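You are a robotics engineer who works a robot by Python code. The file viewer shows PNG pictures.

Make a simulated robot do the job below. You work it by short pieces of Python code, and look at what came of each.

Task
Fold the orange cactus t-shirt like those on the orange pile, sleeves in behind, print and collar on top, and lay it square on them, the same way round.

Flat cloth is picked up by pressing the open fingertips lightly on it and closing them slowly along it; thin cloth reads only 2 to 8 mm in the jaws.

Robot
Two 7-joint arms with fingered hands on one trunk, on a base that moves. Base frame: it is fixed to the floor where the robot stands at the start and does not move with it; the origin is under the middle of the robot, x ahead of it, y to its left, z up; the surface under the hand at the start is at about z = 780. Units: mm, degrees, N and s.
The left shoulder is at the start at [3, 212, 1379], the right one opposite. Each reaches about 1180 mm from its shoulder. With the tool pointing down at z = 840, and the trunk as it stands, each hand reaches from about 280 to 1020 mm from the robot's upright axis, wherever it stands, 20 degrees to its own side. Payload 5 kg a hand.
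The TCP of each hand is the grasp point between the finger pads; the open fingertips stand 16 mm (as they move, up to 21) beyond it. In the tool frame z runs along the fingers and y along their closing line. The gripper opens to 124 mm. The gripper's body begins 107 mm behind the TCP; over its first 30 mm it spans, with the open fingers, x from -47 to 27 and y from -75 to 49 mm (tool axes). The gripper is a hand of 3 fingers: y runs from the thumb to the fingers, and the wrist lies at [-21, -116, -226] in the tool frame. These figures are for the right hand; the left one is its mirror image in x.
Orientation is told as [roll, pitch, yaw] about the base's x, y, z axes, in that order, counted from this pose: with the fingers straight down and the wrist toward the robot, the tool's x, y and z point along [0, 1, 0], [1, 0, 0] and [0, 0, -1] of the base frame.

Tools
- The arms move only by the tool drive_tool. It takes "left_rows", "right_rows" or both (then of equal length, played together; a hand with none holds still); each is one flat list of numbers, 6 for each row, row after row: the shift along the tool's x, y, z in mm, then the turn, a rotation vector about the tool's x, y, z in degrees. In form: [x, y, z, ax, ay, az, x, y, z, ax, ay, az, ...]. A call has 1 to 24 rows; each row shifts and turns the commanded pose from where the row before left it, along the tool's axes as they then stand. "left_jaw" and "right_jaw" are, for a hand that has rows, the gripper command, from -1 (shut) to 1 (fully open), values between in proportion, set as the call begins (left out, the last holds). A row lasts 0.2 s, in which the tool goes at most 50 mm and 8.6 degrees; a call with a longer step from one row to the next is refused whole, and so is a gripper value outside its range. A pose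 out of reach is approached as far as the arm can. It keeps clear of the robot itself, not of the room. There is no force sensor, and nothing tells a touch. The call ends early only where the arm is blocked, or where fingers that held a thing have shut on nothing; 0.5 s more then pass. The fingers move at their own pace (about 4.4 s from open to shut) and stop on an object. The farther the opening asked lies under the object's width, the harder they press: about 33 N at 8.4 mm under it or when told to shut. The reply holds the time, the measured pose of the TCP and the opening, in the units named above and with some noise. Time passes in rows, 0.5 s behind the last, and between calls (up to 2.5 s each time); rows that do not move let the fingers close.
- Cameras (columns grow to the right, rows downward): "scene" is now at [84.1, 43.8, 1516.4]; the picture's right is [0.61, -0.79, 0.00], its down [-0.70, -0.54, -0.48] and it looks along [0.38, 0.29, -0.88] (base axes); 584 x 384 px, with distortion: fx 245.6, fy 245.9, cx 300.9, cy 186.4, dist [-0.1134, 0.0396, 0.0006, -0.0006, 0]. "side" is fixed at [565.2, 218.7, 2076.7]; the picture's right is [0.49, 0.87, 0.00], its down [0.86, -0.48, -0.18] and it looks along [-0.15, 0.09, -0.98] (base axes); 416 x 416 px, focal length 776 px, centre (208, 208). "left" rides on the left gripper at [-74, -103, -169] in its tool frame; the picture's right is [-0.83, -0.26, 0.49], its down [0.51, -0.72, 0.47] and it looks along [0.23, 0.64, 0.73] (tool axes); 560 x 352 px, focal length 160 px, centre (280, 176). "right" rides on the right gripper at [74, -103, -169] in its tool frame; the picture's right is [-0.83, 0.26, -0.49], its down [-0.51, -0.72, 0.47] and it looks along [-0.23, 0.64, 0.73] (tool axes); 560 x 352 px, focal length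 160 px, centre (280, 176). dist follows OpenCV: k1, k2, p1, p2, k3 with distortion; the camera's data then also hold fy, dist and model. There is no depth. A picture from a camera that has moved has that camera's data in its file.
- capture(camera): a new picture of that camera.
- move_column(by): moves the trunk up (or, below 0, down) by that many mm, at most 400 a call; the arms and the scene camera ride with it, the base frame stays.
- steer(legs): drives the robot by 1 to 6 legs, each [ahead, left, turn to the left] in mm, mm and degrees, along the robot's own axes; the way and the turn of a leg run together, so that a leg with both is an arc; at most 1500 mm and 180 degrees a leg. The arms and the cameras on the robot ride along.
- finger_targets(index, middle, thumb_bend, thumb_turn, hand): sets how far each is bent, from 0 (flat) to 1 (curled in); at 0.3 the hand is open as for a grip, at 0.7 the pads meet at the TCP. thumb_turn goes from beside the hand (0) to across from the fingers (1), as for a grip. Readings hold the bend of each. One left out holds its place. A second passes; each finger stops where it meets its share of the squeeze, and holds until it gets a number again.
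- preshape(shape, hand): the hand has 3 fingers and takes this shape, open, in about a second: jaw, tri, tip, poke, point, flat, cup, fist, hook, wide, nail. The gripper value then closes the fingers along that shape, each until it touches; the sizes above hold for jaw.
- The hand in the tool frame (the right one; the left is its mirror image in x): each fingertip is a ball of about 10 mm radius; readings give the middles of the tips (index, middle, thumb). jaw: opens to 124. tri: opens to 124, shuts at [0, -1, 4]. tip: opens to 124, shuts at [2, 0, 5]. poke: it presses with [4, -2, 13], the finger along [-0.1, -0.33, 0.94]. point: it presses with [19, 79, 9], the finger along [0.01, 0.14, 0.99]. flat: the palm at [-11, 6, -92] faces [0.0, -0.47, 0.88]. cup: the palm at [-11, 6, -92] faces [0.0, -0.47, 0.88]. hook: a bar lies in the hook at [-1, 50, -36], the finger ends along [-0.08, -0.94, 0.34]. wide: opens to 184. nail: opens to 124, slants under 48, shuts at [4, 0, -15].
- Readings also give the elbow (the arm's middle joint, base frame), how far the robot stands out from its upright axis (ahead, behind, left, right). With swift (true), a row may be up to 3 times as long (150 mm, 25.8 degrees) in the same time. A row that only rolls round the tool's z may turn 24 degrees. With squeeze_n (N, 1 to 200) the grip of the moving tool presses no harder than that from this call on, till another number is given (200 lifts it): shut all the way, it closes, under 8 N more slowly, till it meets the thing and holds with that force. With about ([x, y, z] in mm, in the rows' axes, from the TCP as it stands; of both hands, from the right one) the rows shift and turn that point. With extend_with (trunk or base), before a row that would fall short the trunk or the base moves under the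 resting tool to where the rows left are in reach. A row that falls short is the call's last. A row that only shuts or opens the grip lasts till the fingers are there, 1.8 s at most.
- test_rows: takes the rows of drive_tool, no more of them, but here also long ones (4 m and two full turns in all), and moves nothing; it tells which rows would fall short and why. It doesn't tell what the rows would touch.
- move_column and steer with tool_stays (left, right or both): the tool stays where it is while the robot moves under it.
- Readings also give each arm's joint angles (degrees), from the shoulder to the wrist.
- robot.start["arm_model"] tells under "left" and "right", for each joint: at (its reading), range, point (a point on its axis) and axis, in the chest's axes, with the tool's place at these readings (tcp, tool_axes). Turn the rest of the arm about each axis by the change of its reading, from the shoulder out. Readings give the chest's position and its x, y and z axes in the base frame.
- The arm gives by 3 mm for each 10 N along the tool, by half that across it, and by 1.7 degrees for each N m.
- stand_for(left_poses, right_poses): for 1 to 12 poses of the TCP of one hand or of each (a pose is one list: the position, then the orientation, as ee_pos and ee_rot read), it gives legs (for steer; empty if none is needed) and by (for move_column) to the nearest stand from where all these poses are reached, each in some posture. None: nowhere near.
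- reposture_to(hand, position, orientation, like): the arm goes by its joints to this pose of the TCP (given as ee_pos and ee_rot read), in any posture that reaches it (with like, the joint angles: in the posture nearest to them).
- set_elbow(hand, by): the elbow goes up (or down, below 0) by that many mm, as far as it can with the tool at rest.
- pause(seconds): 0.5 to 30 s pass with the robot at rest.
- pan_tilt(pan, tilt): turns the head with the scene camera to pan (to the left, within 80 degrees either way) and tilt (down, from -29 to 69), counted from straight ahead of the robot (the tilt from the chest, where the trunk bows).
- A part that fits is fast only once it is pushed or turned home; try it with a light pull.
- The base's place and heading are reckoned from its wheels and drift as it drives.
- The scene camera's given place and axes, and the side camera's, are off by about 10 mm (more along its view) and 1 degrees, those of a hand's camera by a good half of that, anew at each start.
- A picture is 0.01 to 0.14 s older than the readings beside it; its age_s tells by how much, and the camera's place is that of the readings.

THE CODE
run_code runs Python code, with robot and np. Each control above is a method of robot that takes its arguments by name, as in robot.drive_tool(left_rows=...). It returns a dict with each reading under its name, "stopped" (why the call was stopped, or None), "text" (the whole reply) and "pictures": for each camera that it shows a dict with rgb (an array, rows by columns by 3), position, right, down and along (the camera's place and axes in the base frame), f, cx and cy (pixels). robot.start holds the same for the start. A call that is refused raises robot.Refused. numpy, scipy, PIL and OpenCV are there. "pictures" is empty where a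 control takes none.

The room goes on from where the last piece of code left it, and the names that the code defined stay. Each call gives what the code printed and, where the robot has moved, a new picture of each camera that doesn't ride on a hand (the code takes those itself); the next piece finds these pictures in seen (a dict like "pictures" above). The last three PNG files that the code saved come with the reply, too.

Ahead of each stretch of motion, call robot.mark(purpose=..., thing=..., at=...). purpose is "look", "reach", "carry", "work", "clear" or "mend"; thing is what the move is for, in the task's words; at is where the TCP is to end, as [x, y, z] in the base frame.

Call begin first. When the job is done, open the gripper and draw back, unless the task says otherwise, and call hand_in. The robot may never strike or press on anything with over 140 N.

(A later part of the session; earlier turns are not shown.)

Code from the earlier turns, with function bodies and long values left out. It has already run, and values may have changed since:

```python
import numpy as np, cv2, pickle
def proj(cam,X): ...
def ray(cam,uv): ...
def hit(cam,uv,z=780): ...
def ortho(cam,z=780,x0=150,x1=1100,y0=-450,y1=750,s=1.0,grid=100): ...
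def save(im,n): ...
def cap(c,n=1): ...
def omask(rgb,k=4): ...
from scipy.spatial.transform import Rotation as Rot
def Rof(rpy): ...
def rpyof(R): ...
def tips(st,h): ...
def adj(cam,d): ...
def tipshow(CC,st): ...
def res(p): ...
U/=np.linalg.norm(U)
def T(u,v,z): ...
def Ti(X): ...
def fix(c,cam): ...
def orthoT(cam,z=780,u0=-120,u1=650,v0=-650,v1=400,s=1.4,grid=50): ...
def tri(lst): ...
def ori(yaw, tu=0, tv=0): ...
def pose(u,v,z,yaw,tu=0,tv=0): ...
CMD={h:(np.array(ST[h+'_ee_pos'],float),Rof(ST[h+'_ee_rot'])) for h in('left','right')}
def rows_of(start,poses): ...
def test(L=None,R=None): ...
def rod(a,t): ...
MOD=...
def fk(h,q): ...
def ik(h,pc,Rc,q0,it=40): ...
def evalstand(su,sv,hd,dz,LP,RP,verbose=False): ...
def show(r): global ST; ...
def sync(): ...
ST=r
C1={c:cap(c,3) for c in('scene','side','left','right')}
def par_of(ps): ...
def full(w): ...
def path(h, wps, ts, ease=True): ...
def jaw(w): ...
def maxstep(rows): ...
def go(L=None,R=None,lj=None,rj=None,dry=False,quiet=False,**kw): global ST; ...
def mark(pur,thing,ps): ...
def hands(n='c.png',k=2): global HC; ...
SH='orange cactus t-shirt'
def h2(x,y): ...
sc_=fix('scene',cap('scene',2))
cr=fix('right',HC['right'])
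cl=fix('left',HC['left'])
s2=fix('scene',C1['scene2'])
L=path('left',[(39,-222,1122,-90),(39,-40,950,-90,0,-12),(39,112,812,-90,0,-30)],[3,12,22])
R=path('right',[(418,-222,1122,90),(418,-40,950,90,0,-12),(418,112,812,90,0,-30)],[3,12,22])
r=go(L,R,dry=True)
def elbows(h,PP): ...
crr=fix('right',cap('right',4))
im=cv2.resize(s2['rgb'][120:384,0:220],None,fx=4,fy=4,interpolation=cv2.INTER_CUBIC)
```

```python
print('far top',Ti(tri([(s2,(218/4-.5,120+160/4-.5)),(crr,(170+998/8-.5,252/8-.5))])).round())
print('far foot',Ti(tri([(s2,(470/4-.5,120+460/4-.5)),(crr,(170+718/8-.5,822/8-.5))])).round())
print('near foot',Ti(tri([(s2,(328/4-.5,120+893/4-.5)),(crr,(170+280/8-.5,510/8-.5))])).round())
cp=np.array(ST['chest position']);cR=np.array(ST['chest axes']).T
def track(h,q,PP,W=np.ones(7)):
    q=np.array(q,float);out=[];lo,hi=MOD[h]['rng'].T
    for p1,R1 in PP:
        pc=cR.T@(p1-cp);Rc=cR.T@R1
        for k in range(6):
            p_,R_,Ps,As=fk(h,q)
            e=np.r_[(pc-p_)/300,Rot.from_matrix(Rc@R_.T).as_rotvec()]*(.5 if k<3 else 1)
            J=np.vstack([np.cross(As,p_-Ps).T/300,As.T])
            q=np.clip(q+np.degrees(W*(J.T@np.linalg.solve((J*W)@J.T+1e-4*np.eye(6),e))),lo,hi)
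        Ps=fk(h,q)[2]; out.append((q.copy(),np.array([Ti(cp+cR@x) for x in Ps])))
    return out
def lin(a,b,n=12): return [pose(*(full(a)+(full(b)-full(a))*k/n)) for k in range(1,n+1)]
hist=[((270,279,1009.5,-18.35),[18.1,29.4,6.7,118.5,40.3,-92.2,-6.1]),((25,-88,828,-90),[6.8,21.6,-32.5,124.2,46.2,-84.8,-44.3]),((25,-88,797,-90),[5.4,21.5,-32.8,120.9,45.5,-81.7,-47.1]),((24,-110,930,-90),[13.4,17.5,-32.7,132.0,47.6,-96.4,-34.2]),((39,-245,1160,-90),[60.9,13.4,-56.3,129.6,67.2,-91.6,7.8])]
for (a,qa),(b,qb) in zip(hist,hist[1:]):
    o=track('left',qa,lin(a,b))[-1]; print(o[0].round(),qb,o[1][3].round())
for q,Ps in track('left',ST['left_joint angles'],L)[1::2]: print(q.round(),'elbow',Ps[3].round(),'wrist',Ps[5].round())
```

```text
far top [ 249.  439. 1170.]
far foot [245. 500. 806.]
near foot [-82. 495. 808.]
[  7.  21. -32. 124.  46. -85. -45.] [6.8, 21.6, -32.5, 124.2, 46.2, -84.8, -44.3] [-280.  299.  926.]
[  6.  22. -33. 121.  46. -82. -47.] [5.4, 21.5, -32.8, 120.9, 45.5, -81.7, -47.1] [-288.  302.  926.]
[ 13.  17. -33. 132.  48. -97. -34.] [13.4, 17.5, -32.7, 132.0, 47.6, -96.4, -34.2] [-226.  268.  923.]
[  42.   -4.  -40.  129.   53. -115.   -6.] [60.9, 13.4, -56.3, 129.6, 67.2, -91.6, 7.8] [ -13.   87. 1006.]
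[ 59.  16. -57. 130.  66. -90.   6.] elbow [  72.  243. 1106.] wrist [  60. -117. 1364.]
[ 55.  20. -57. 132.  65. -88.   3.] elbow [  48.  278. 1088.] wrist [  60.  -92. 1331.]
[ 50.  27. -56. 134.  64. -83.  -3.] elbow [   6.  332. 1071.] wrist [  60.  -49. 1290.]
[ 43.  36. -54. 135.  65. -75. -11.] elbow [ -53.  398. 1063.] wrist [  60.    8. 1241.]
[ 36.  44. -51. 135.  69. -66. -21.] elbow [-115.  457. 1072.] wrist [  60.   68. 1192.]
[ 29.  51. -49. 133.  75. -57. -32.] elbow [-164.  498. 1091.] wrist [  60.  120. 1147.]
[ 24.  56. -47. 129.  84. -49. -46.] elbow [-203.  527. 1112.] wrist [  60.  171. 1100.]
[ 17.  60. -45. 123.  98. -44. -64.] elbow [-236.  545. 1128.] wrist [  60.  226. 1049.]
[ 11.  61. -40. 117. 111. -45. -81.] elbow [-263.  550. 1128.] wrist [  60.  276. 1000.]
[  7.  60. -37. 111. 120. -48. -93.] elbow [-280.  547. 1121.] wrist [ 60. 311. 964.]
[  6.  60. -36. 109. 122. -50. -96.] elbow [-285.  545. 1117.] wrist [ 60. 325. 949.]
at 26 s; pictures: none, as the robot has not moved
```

```python
def swivel(h,q,ps,dz):
    q=np.array(q,float); z0=(cp+cR@fk(h,q)[2][3])[2]
    for k in range(400):
        p_,R_,Ps,As=fk(h,q); J=np.vstack([np.cross(As,p_-Ps).T/300,As.T]); n=np.linalg.svd(J)[2][-1]
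        z=(cp+cR@Ps[3])[2]; z1=(cp+cR@fk(h,q+n*.5)[2][3])[2]
        if abs(z-z0-dz)<2: break
        q=q+n*.5*np.sign((z1-z)*(z0+dz-z)); q=track(h,q,[ps])[0][0]
    return q
def segd(a,b,c,d):
    s=np.linspace(0,1,25)[:,None]; A=a+(b-a)*s; B=c+(d-c)*s
    return np.linalg.norm(A[:,None]-B[None],axis=2).min()
FR=[(np.array([-82,495,808.]),np.array([-82,437,1170.])),(np.array([-82,437,1170.]),np.array([249,439,1170.])),(np.array([245,500,808.]),np.array([249,439,1170.]))]
def clear(Ps): return min(segd(a,b,c,d) for a,b in((Ps[1],Ps[3]),(Ps[3],Ps[5])) for c,d in FR)
for vend,tl in((112,-30),(30,-30)):
  L=path('left',[(39,vend-345,1125,-90),(39,vend-152,950,-90,0,tl*.4),(39,vend,812,-90,0,tl)],[3,12,22])
  for dz in(0,-70,-100):
    q=swivel('left',ST['left_joint angles'],CMD['left'],dz); o=track('left',q,L)
    print(vend,dz,q.round(),'min clear',round(min(clear(x[1]) for x in o)),[x[1][3].round().tolist() for x in o[1::5]],o[-1][0].round())
```

```text
112 0 [ 61.  13. -56. 130.  67. -92.   8.] min clear 26 [[75.0, 237.0, 1108.0], [-14.0, 352.0, 1064.0], [-163.0, 499.0, 1092.0], [-250.0, 550.0, 1131.0], [-284.0, 546.0, 1119.0]] [  6.  60. -36. 109. 123. -50. -97.]
112 -70 [  51.    5.  -47.  129.   61. -105.    1.] min clear 81 [[27.0, 174.0, 1038.0], [-65.0, 290.0, 993.0], [-220.0, 434.0, 1008.0], [-317.0, 485.0, 1042.0], [-346.0, 479.0, 1038.0]] [ -5.  46. -15. 109. 107. -65. -88.]
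112 -100 [  45.   -1.  -42.  129.   56. -112.   -3.] min clear 110 [[-5.0, 130.0, 1008.0], [-97.0, 243.0, 960.0], [-251.0, 377.0, 964.0], [-348.0, 421.0, 990.0], [-370.0, 420.0, 991.0]] [ -7.  36.  -5. 109.  99. -76. -86.]
30 0 [ 61.  13. -56. 130.  67. -92.   8.] min clear 31 [[88.0, 182.0, 1113.0], [27.0, 267.0, 1060.0], [-108.0, 438.0, 1059.0], [-204.0, 518.0, 1099.0], [-250.0, 524.0, 1093.0]] [ 14.  56. -46. 112. 115. -43. -88.]
30 -70 [  51.    5.  -47.  129.   61. -105.    1.] min clear 112 [[37.0, 126.0, 1047.0], [-29.0, 215.0, 996.0], [-167.0, 384.0, 989.0], [-269.0, 467.0, 1027.0], [-309.0, 474.0, 1031.0]] [  2.  46. -28. 112. 103. -55. -82.]
30 -100 [  45.   -1.  -42.  129.   56. -112.   -3.] min clear 146 [[3.0, 88.0, 1018.0], [-64.0, 177.0, 968.0], [-202.0, 339.0, 954.0], [-306.0, 416.0, 984.0], [-342.0, 424.0, 991.0]] [ -3.  37. -18. 112.  96. -65. -80.]
at 26 s; pictures: none, as the robot has not moved
```

```python
vend=30
L=path('left',[(39,-300,1138,-90,0,-3),(39,-268,1090,-90,0,-5),(39,-135,960,-90,0,-12)],[4,7,14]); R=path('right',[(418,-300,1138,90,0,-3),(418,-268,1090,90,0,-5),(418,-135,960,90,0,-12)],[4,7,14])
mark('work',SH,L[-1])
r=robot.set_elbow(hand='left',by=-100); show(r); print(Ti(r['left_elbow']))
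o=track('left',r['left_joint angles'],L); cl_=min(clear(x[1]) for x in o); print('clear',cl_,o[-1][1][3])
rr=go(L,R,dry=True)
if cl_>130 and 'short' not in rr['text']:
    r=go(L,R); print(Ti(r['left_elbow'])); hands()
```

```text
t 27.4 stopped None
left uvz [  38.3 -244.3 1160.3] cmd [  39. -245. 1160.] dRot [-0.2  0.1  0.1] w 0.0 bend [0.69, 0.71, 0.7, 1.0] 
   tips [[-9.6, 4.7, 5.5], [17.7, 1.8, 4.3], [1.5, -11.0, 4.4]] q [45.0, -0.4, -42.5, 129.6, 56.4, -111.7, -3.0]
right uvz [ 417.6 -244.4 1160.2] cmd [ 418. -245. 1160.] dRot [ 0.3 -0.1 -0.2] w 0.0 bend [0.7, 0.72, 0.7, 1.0] 
   tips [[9.4, 5.4, 6.1], [-15.7, 1.4, 3.9], [1.2, -13.0, 4.4]] q [73.3, 37.4, -49.0, 79.8, 96.7, -89.3, -53.1]
[   5.92981005  115.06932797 1019.1       ]
clear 189.3582640247398 [-196.01284741  319.6065562   947.21135249]
{'left_rows': (np.float64(35.5), np.float64(1.3)), 'right_rows': (np.float64(35.5), np.float64(1.3))}
[('every row is in reach', '')]
t 31.4 stopped None
left uvz [  38.9 -135.3  960. ] cmd [  39. -135.  960.] dRot [ 0.3  0.1 -0.3] w 0.0 bend [0.69, 0.71, 0.7, 1.0] 
   tips [[-9.6, 4.7, 5.5], [17.7, 1.8, 4.3], [1.5, -11.0, 4.4]] q [32.6, 37.2, -52.9, 131.0, 63.8, -64.4, -22.4]
right uvz [ 418.  -135.2  959.8] cmd [ 418. -135.  960.] dRot [-0.  -0.1 -0. ] w 0.0 bend [0.7, 0.72, 0.7, 1.0] 
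   tips [[9.4, 5.4, 6.1], [-15.7, 1.4, 3.9], [1.2, -13.0, 4.4]] q [66.8, 26.2, -60.7, 75.2, 79.3, -80.1, -50.2]
[-116.41024229  409.45540372 1029.9       ]
at 32 s; pictures: scene, side, c.png
```

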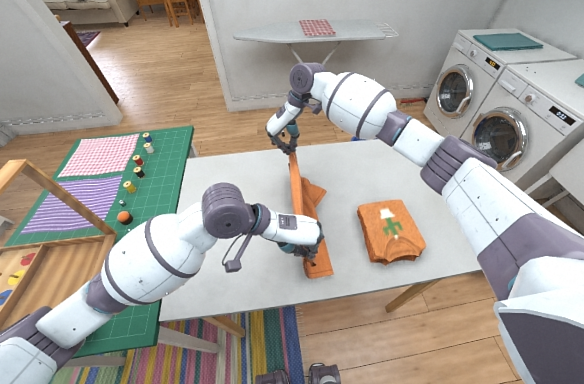

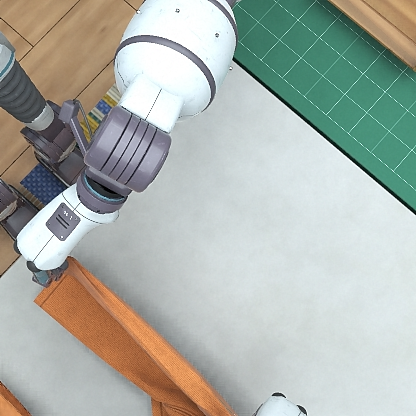

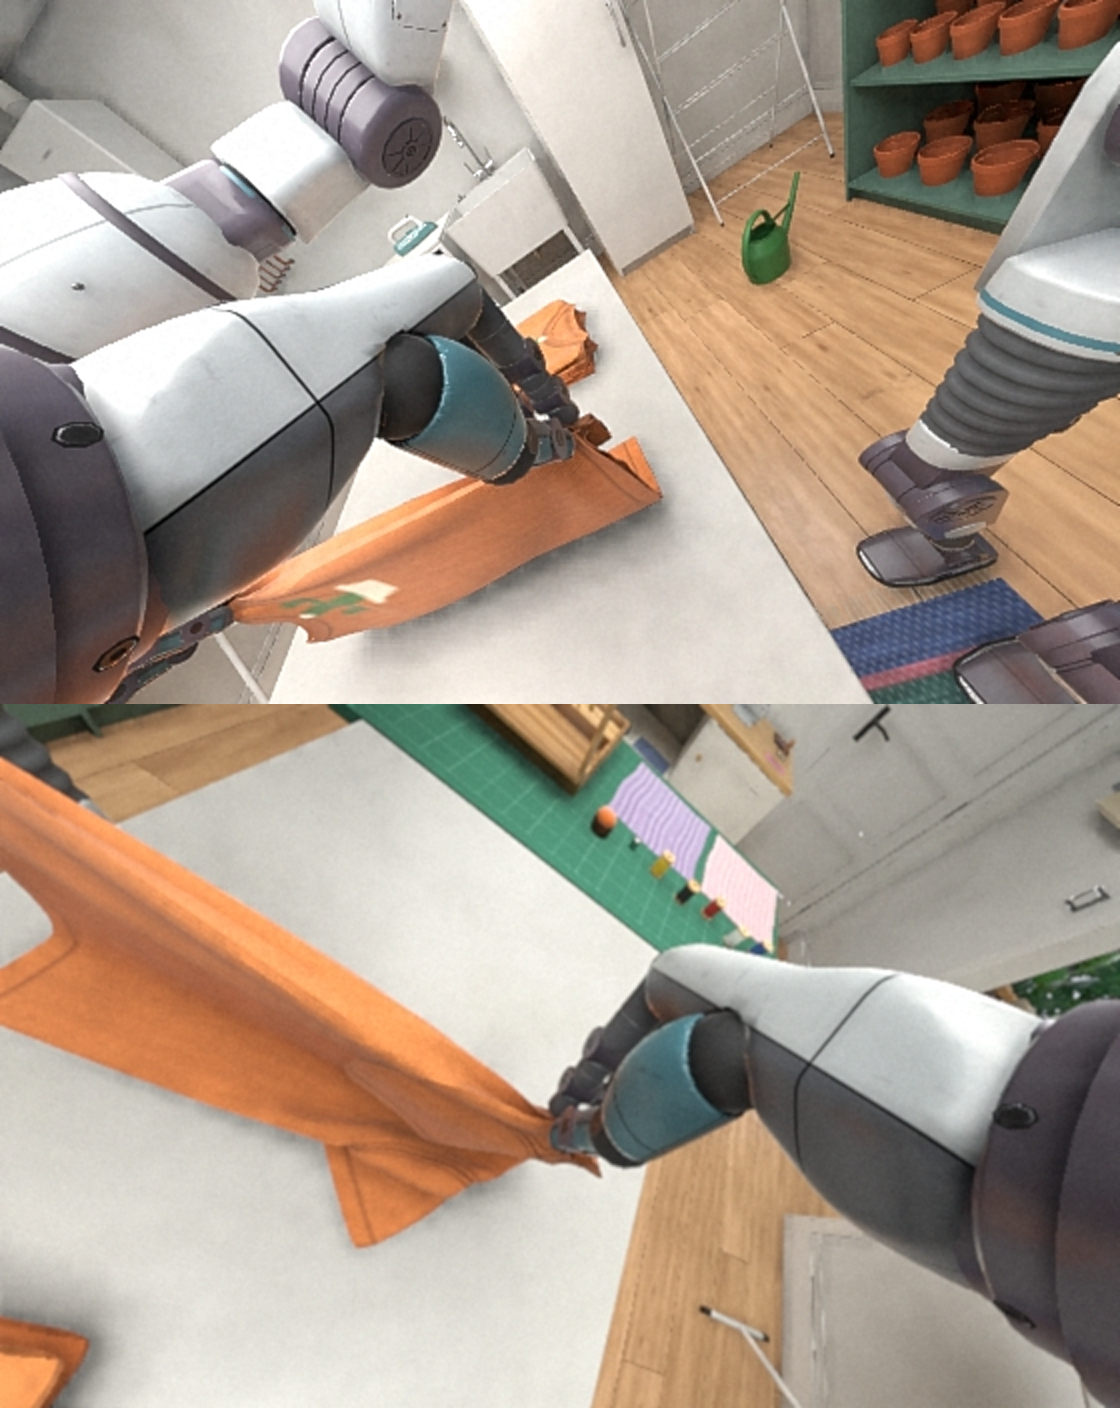

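```python
s3=fix('scene',cap('scene',3)); cr3=fix('right',cap('right',3))
print(s3['position'],s2['position'])
a=cv2.resize(s2['rgb'][120:384,0:200],None,fx=4,fy=4,interpolation=cv2.INTER_CUBIC); b=cv2.resize(s3['rgb'][120:384,0:200],None,fx=4,fy=4,interpolation=cv2.INTER_CUBIC)
save(np.hstack([a,b]),'a.png')
im=cv2.resize(cr3['rgb'][0:80,190:350],None,fx=8,fy=8,interpolation=cv2.INTER_CUBIC)
for c_,d_ in FR:
    uv=(proj(cr3,np.array([T(*(c_+(d_-c_)*s)) for s in np.linspace(0,1,15)]))-[190,0])*8
    for x in uv: cv2.circle(im,tuple(int(y) for y in x),3,(255,0,0),-1)
save(im,'b.png')
print(ST['text'])
```

```text
[  71.79719726   64.57555687 1549.54889699] [  71.89683926   64.47328144 1549.34921253]
time_s: 31.4
left_ee_pos: [329.0, 90.7, 960.0]
left_ee_rot: [-0.1, -11.7, -71.9]
left_grip_width: 0.0
left_shape: jaw
left_bend: [0.69, 0.71, 0.7, 1.0]
left_fingertips: [[-9.6, 4.7, 5.5], [17.7, 1.8, 4.3], [1.5, -11.0, 4.4]]
left_joint angles: [32.6, 37.2, -52.9, 131.0, 63.8, -64.4, -22.4]
left_elbow: [10.1, 558.9, 1029.9]
right_ee_pos: [688.8, 210.2, 959.8]
right_ee_rot: [-0.1, 12.0, 108.3]
right_grip_width: 0.0
right_shape: jaw
right_bend: [0.7, 0.72, 0.7, 1.0]
right_fingertips: [[9.4, 5.4, 6.1], [-15.7, 1.4, 3.9], [1.2, -13.0, 4.4]]
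right_joint angles: [66.8, 26.2, -60.7, 75.2, 79.3, -80.1, -50.2]
right_elbow: [474.0, -207.1, 1172.9]
left joints allow a turn about the tool's z of: [260.0, -120.0]
right joints allow a turn about the tool's z of: [140.0, -120.0]
trunk travel left (down, up): [-564.0, 0.0]
robot x, y, heading: [-24.3, 42.6, 18.1]
stands out: [810.0, 260.0, 570.0, 490.0]
chest position: [-41.8, 37.8, 1381.4]
chest axes: [[0.9427, 0.3123, -0.1173], [-0.3144, 0.9493, 0.0002], [0.1114, 0.0367, 0.9931]]
head pan, tilt: [-8.0, 52.1]
at 32 s; pictures: a.png, b.png
```

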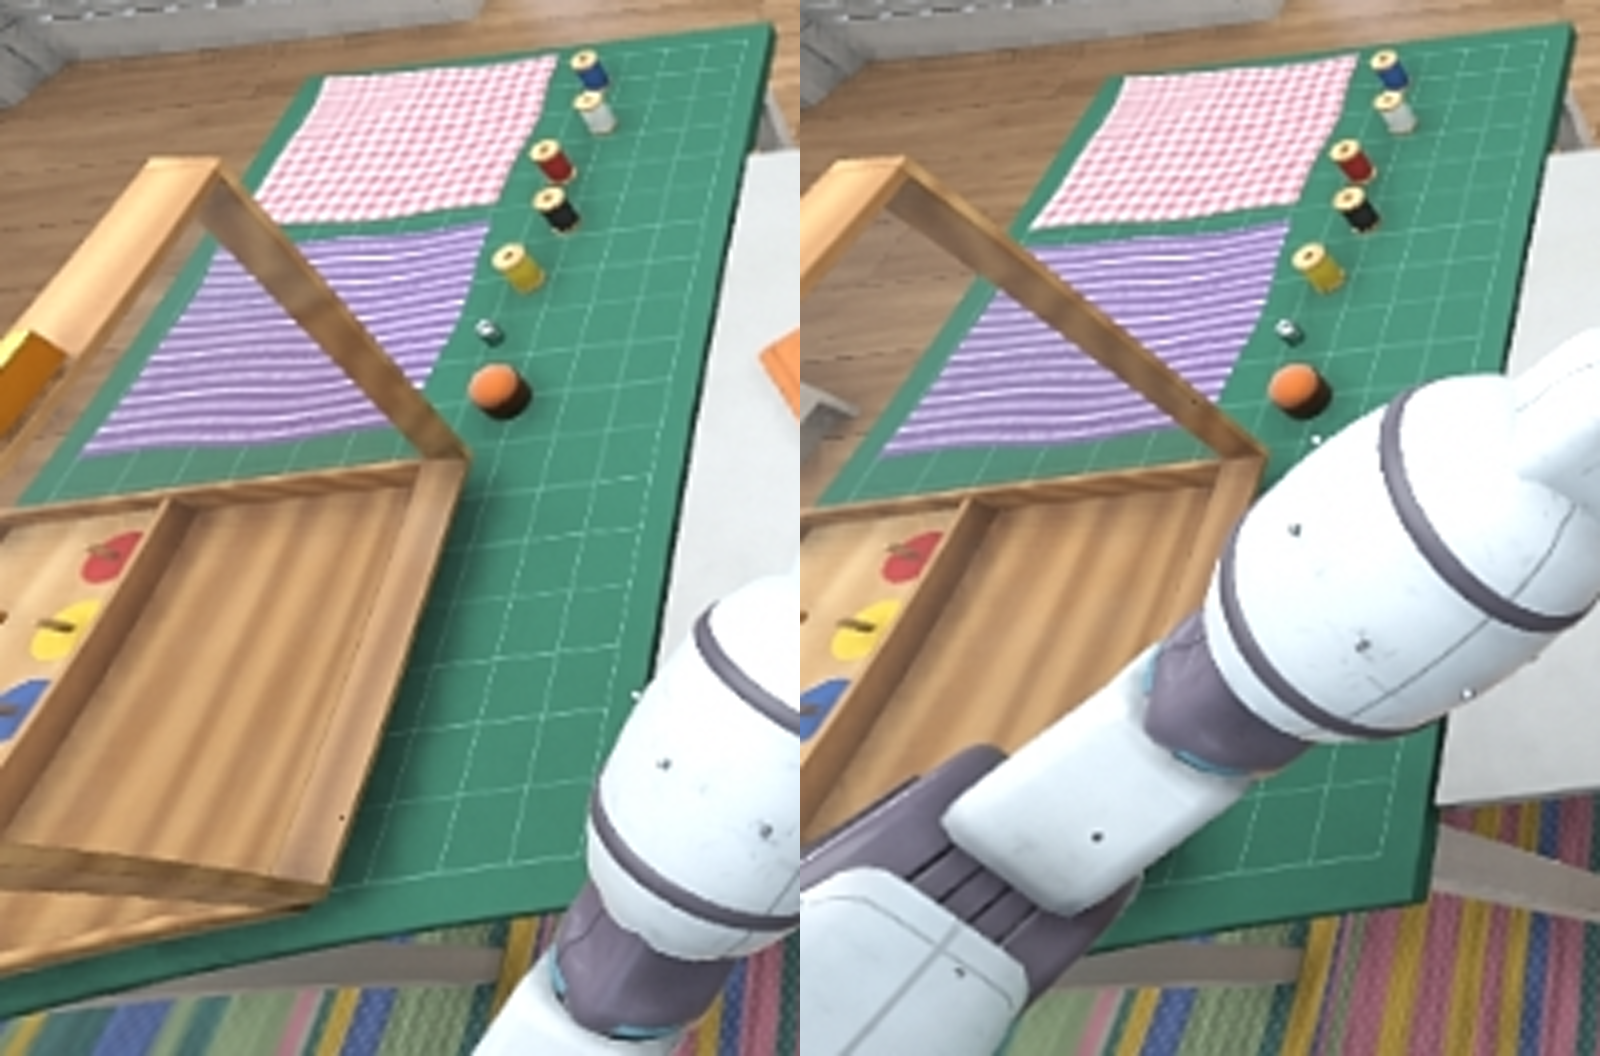

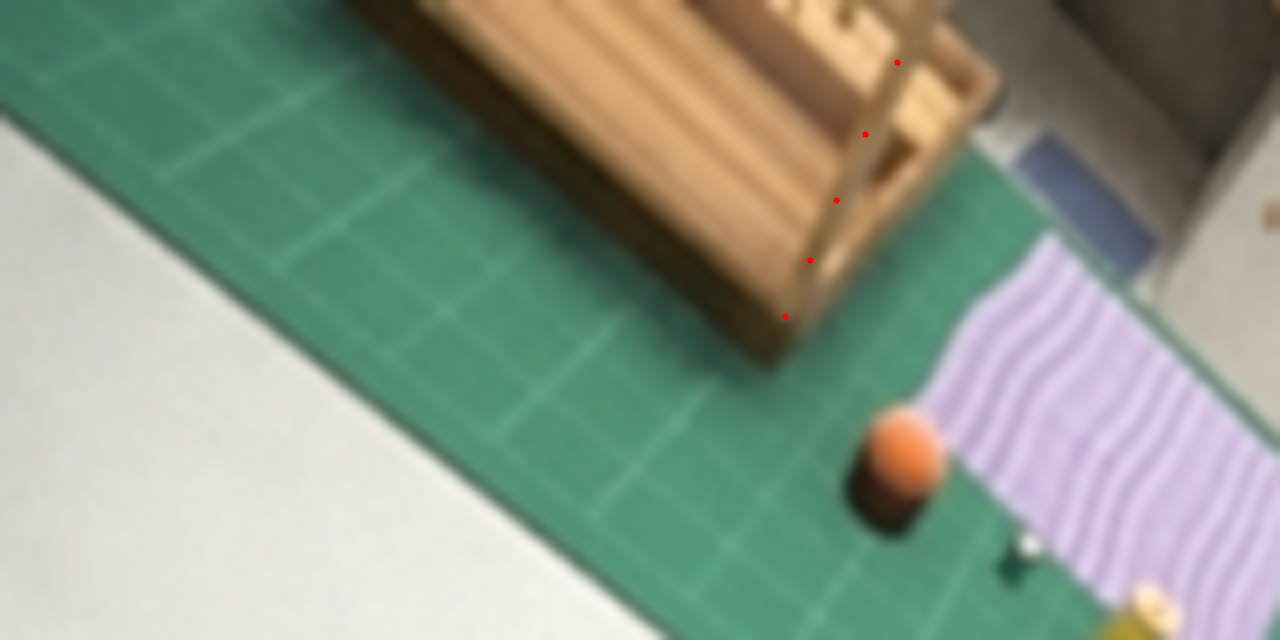

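```python
def lid(cam,uv):
    d=ray(cam,uv); du=d[:2]@U; t=(249-Ti(cam['position'])[0])/du; X=Ti(cam['position']+t*d); return X.round(),np.degrees(np.arctan2(X[1]-500,X[2]-806)).round(1)
print(lid(s2,(218/4,120+160/4)),lid(s3,(106/4,120+158/4)))
q0=ST['left_joint angles']
for dz in(0,-20,-40,-60,-80,-100):
    q=swivel('left',q0,CMD['left'],dz); Ps=np.array([Ti(cp+cR@x) for x in fk('left',q)[2]]); print(dz,q.round(),Ps[3].round(),round(clear(Ps)))
```

```text
(array([ 249.,  440., 1167.]), np.float64(-9.5)) (array([ 249.,  493., 1176.]), np.float64(-1.1))
0 [ 33.  37. -53. 131.  64. -64. -22.] [-116.  410. 1029.] 60
-20 [ 29.  35. -49. 131.  63. -68. -24.] [-134.  396. 1011.] 84
-40 [ 25.  32. -45. 131.  62. -71. -26.] [-151.  377.  991.] 111
-60 [ 22.  29. -40. 131.  61. -75. -29.] [-170.  355.  971.] 143
-80 [ 18.  25. -36. 131.  60. -80. -31.] [-191.  326.  951.] 181
-100 [ 15.  20. -31. 131.  58. -86. -35.] [-216.  288.  931.] 228
at 32 s; pictures: none, as the robot has not moved
```

```python
mark('mend','lid of the box on the sewing table',CMD['left'])
r=robot.set_elbow(hand='left',by=-100); show(r); print(Ti(r['left_elbow']))
s4=fix('scene',cap('scene',3))
b=cv2.resize(s4['rgb'][120:384,0:200],None,fx=4,fy=4,interpolation=cv2.INTER_CUBIC)
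save(np.hstack([a,b]),'a.png')
```

```text
t 34.1 stopped None
left uvz [  39.4 -134.8  959.6] cmd [  39. -135.  960.] dRot [-0.  -0.   0.1] w 0.0 bend [0.69, 0.71, 0.7, 1.0] 
   tips [[-9.6, 4.7, 5.5], [17.7, 1.8, 4.3], [1.5, -11.0, 4.4]] q [14.8, 20.3, -31.5, 131.0, 57.7, -85.4, -34.6]
right uvz [ 417.9 -134.7  959.1] cmd [ 418. -135.  960.] dRot [-0.  -0.1 -0. ] w 0.0 bend [0.7, 0.72, 0.7, 1.0] 
   tips [[9.4, 5.4, 6.1], [-15.4, 1.0, 2.9], [1.2, -13.0, 4.4]] q [66.7, 26.1, -60.7, 75.1, 79.3, -80.0, -50.3]
[-215.94192352  290.75471109  933.        ]
at 36 s; pictures: scene, side, a.png
```

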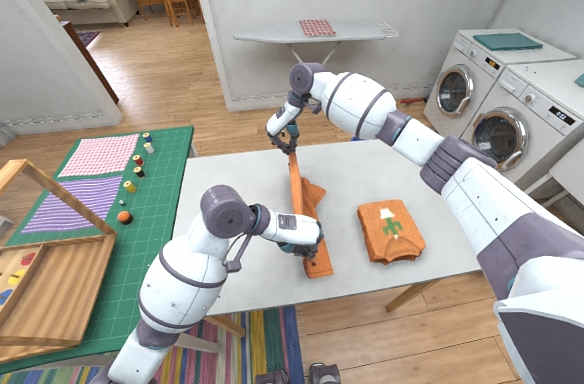

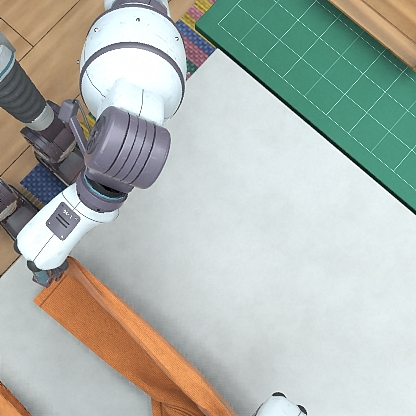

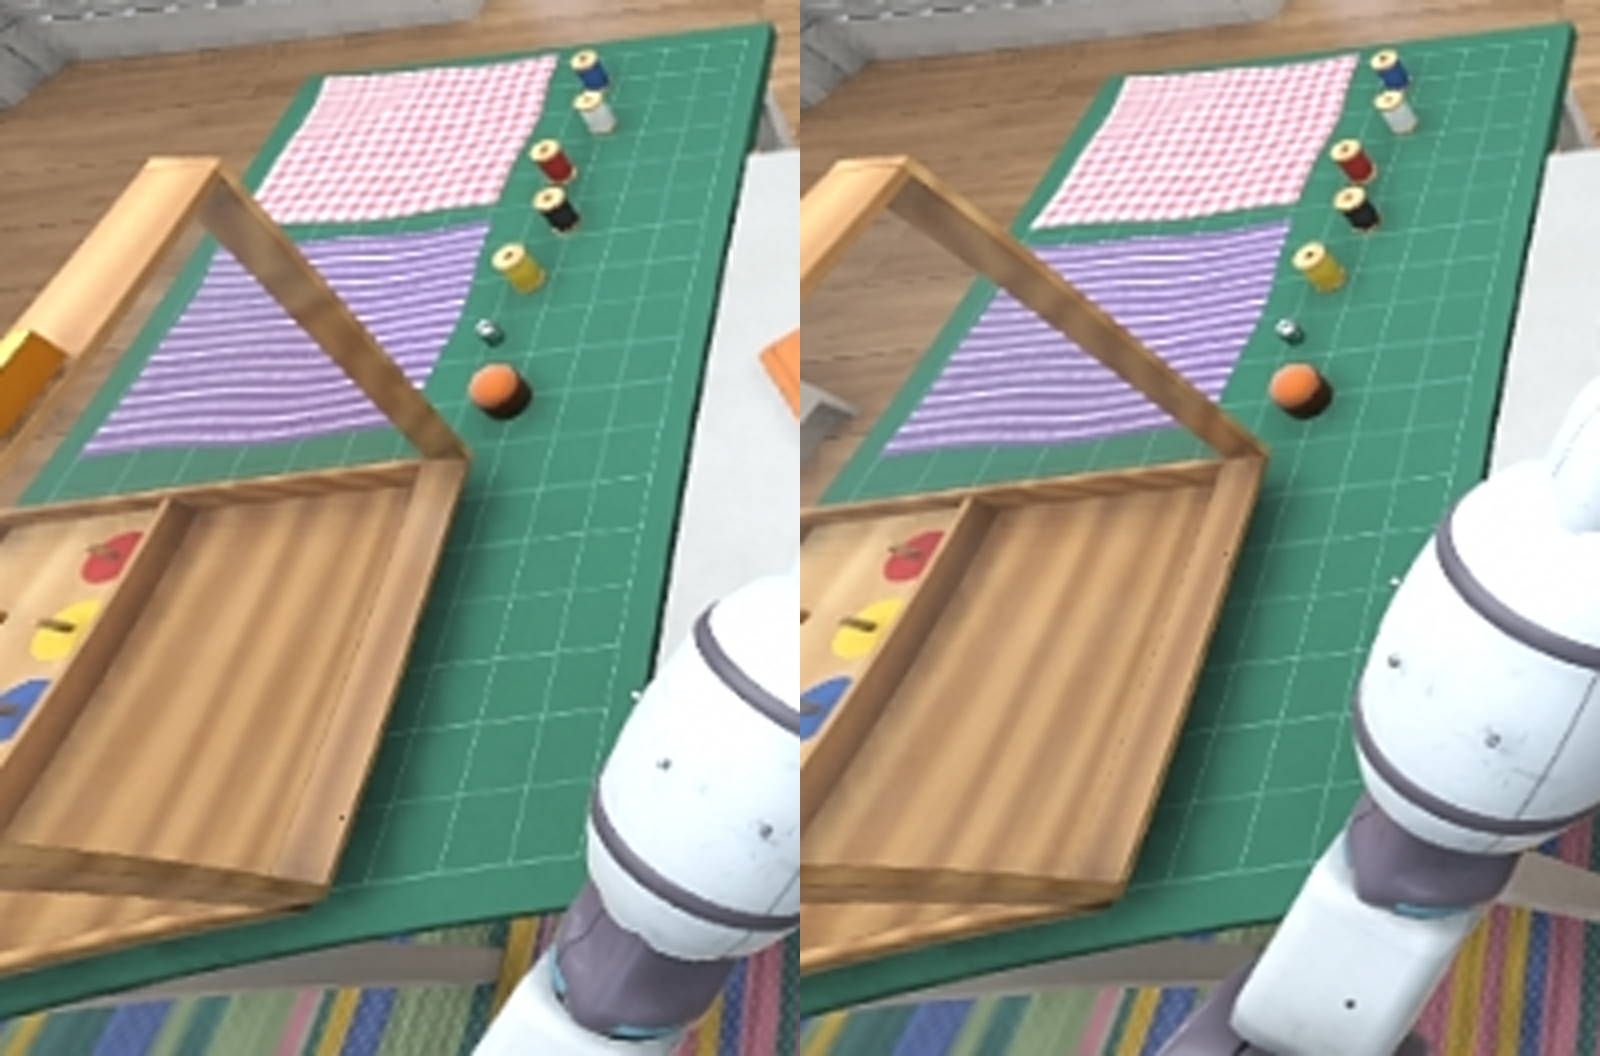

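```python
def views(z=781,n='a.png',cs=('scene','side','left','right'),u0=-60,u1=540,v0=-420,v1=160,s=1.4,avg=1):
    global VC
    VC={c:fix(c,cap(c,avg)) for c in cs}
    t=[orthoT(VC[c],z=z,u0=u0,u1=u1,v0=v0,v1=v1,s=s) for c in cs]
    if len(t)==4: im=np.vstack([np.hstack(t[:2]),np.hstack(t[2:])])
    else: im=np.hstack(t)
    save(im,n)
views()
L=path('left',[(39,-50,880,-90,0,-20),(39,30,812,-90,0,-28)],[5,12]); R=path('right',[(418,-50,880,90,0,-22),(418,30,812,90,0,-32)],[5,12])
FR=[(np.array([-82,495,808.]),np.array([-82,437,1170.])),(np.array([-82,437,1170.]),np.array([249,439,1170.])),(np.array([245,500,808.]),np.array([249,439,1170.]))]
for q,Ps in track('left',ST['left_joint angles'],L)[1::2]: print(q.round(),'elbow',Ps[3].round(),round(clear(Ps)))
```

```text
[ 11.  23. -29. 130.  61. -82. -40.] elbow [-243.  315.  936.] 223
[  5.  27. -23. 126.  69. -75. -51.] elbow [-291.  351.  947.] 211
[  1.  30. -19. 123.  76. -72. -60.] elbow [-319.  370.  956.] 199
[ -2.  31. -16. 119.  83. -71. -68.] elbow [-339.  382.  963.] 185
[ -4.  32. -13. 115.  88. -71. -75.] elbow [-352.  387.  968.] 173
[ -5.  32. -12. 113.  90. -71. -78.] elbow [-356.  388.  969.] 168
at 36 s; pictures: a.png
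```

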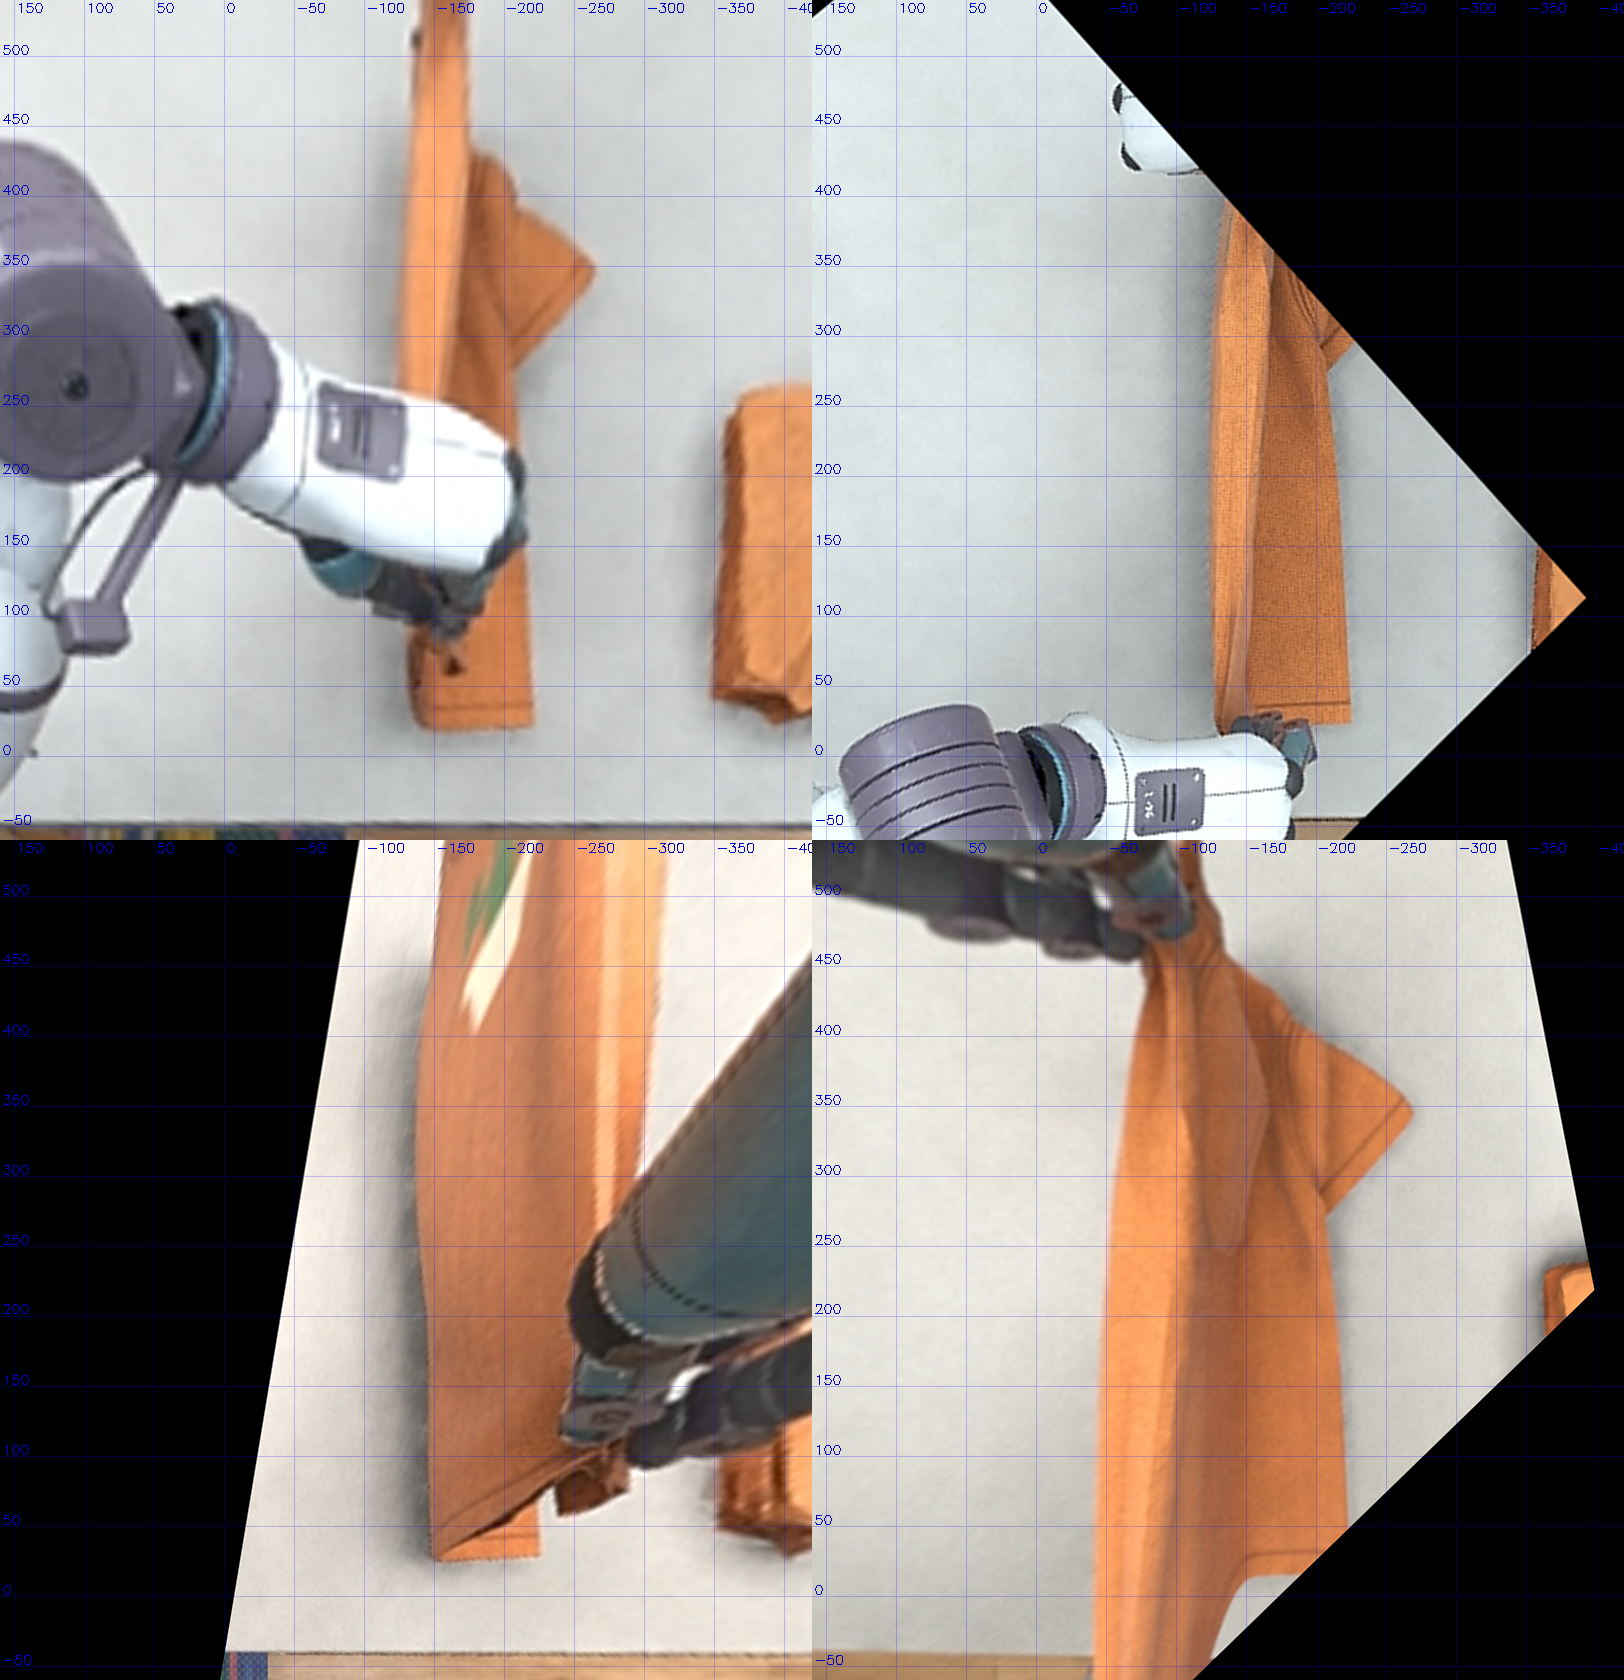

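```python
Lf=path('left',[(39,-45,885,-90,0,-20),(39,52,812,-90,0,-28)],[5,12]); Rf=path('right',[(418,-45,885,90,0,-22),(418,52,812,90,0,-32)],[5,12])
rr=go(Lf,Rf,dry=True)
mark('work',SH,Lf[-1])
r=go(Lf[:6],Rf[:6]); e=Ti(r['left_elbow']); print(e)
if e[0]<-250 and e[1]<420:
    r=go(Lf[6:],Rf[6:]); print(Ti(r['left_elbow']))
hands(); views()
```

```text
{'left_rows': (np.float64(30.7), np.float64(2.1)), 'right_rows': (np.float64(30.7), np.float64(2.6))}
[('every row is in reach', '')]
t 37.5 stopped None
left uvz [ 38.1 -28.3 871.7] cmd [ 39.  -28.  871.8] dRot [ 0.  -0.  -0.1] w 0.0 bend [0.69, 0.71, 0.7, 1.0] 
   tips [[-9.6, 4.7, 5.5], [17.6, 2.4, 5.3], [1.5, -11.0, 4.4]] q [0.7, 30.5, -18.5, 123.0, 77.0, -72.6, -59.9]
right uvz [417.6 -28.4 872. ] cmd [418.  -28.  871.8] dRot [-0.  -0.1  0.2] w 0.0 bend [0.7, 0.72, 0.7, 1.0] 
   tips [[9.1, 5.3, 5.0], [-15.4, 1.0, 2.9], [1.2, -13.0, 4.4]] q [68.0, 11.2, -70.6, 61.9, 68.5, -78.1, -44.9]
[-319.34733411  375.73083163  960.1       ]
t 39.5 stopped None
left uvz [ 38.6  52.5 811.6] cmd [ 39.  52. 812.] dRot [ 0.2 -0.2 -0.1] w 0.0 bend [0.69, 0.71, 0.7, 1.0] 
   tips [[-9.6, 4.7, 5.5], [17.6, 2.4, 5.3], [0.9, -9.7, 3.7]] q [-5.6, 32.9, -10.5, 112.3, 91.8, -72.3, -79.6]
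right uvz [418.3  52.6 812.5] cmd [418.  52. 812.] dRot [-0.1 -0.3 -0.2] w 0.0 bend [0.7, 0.72, 0.7, 1.0] 
   tips [[9.1, 5.3, 5.0], [-15.4, 1.0, 2.9], [1.2, -13.0, 4.4]] q [70.3, -4.1, -80.3, 41.3, 67.3, -74.1, -44.7]
[-361.56508799  398.05752546  976.1       ]
at 40 s; pictures: scene, side, c.png, a.png
```

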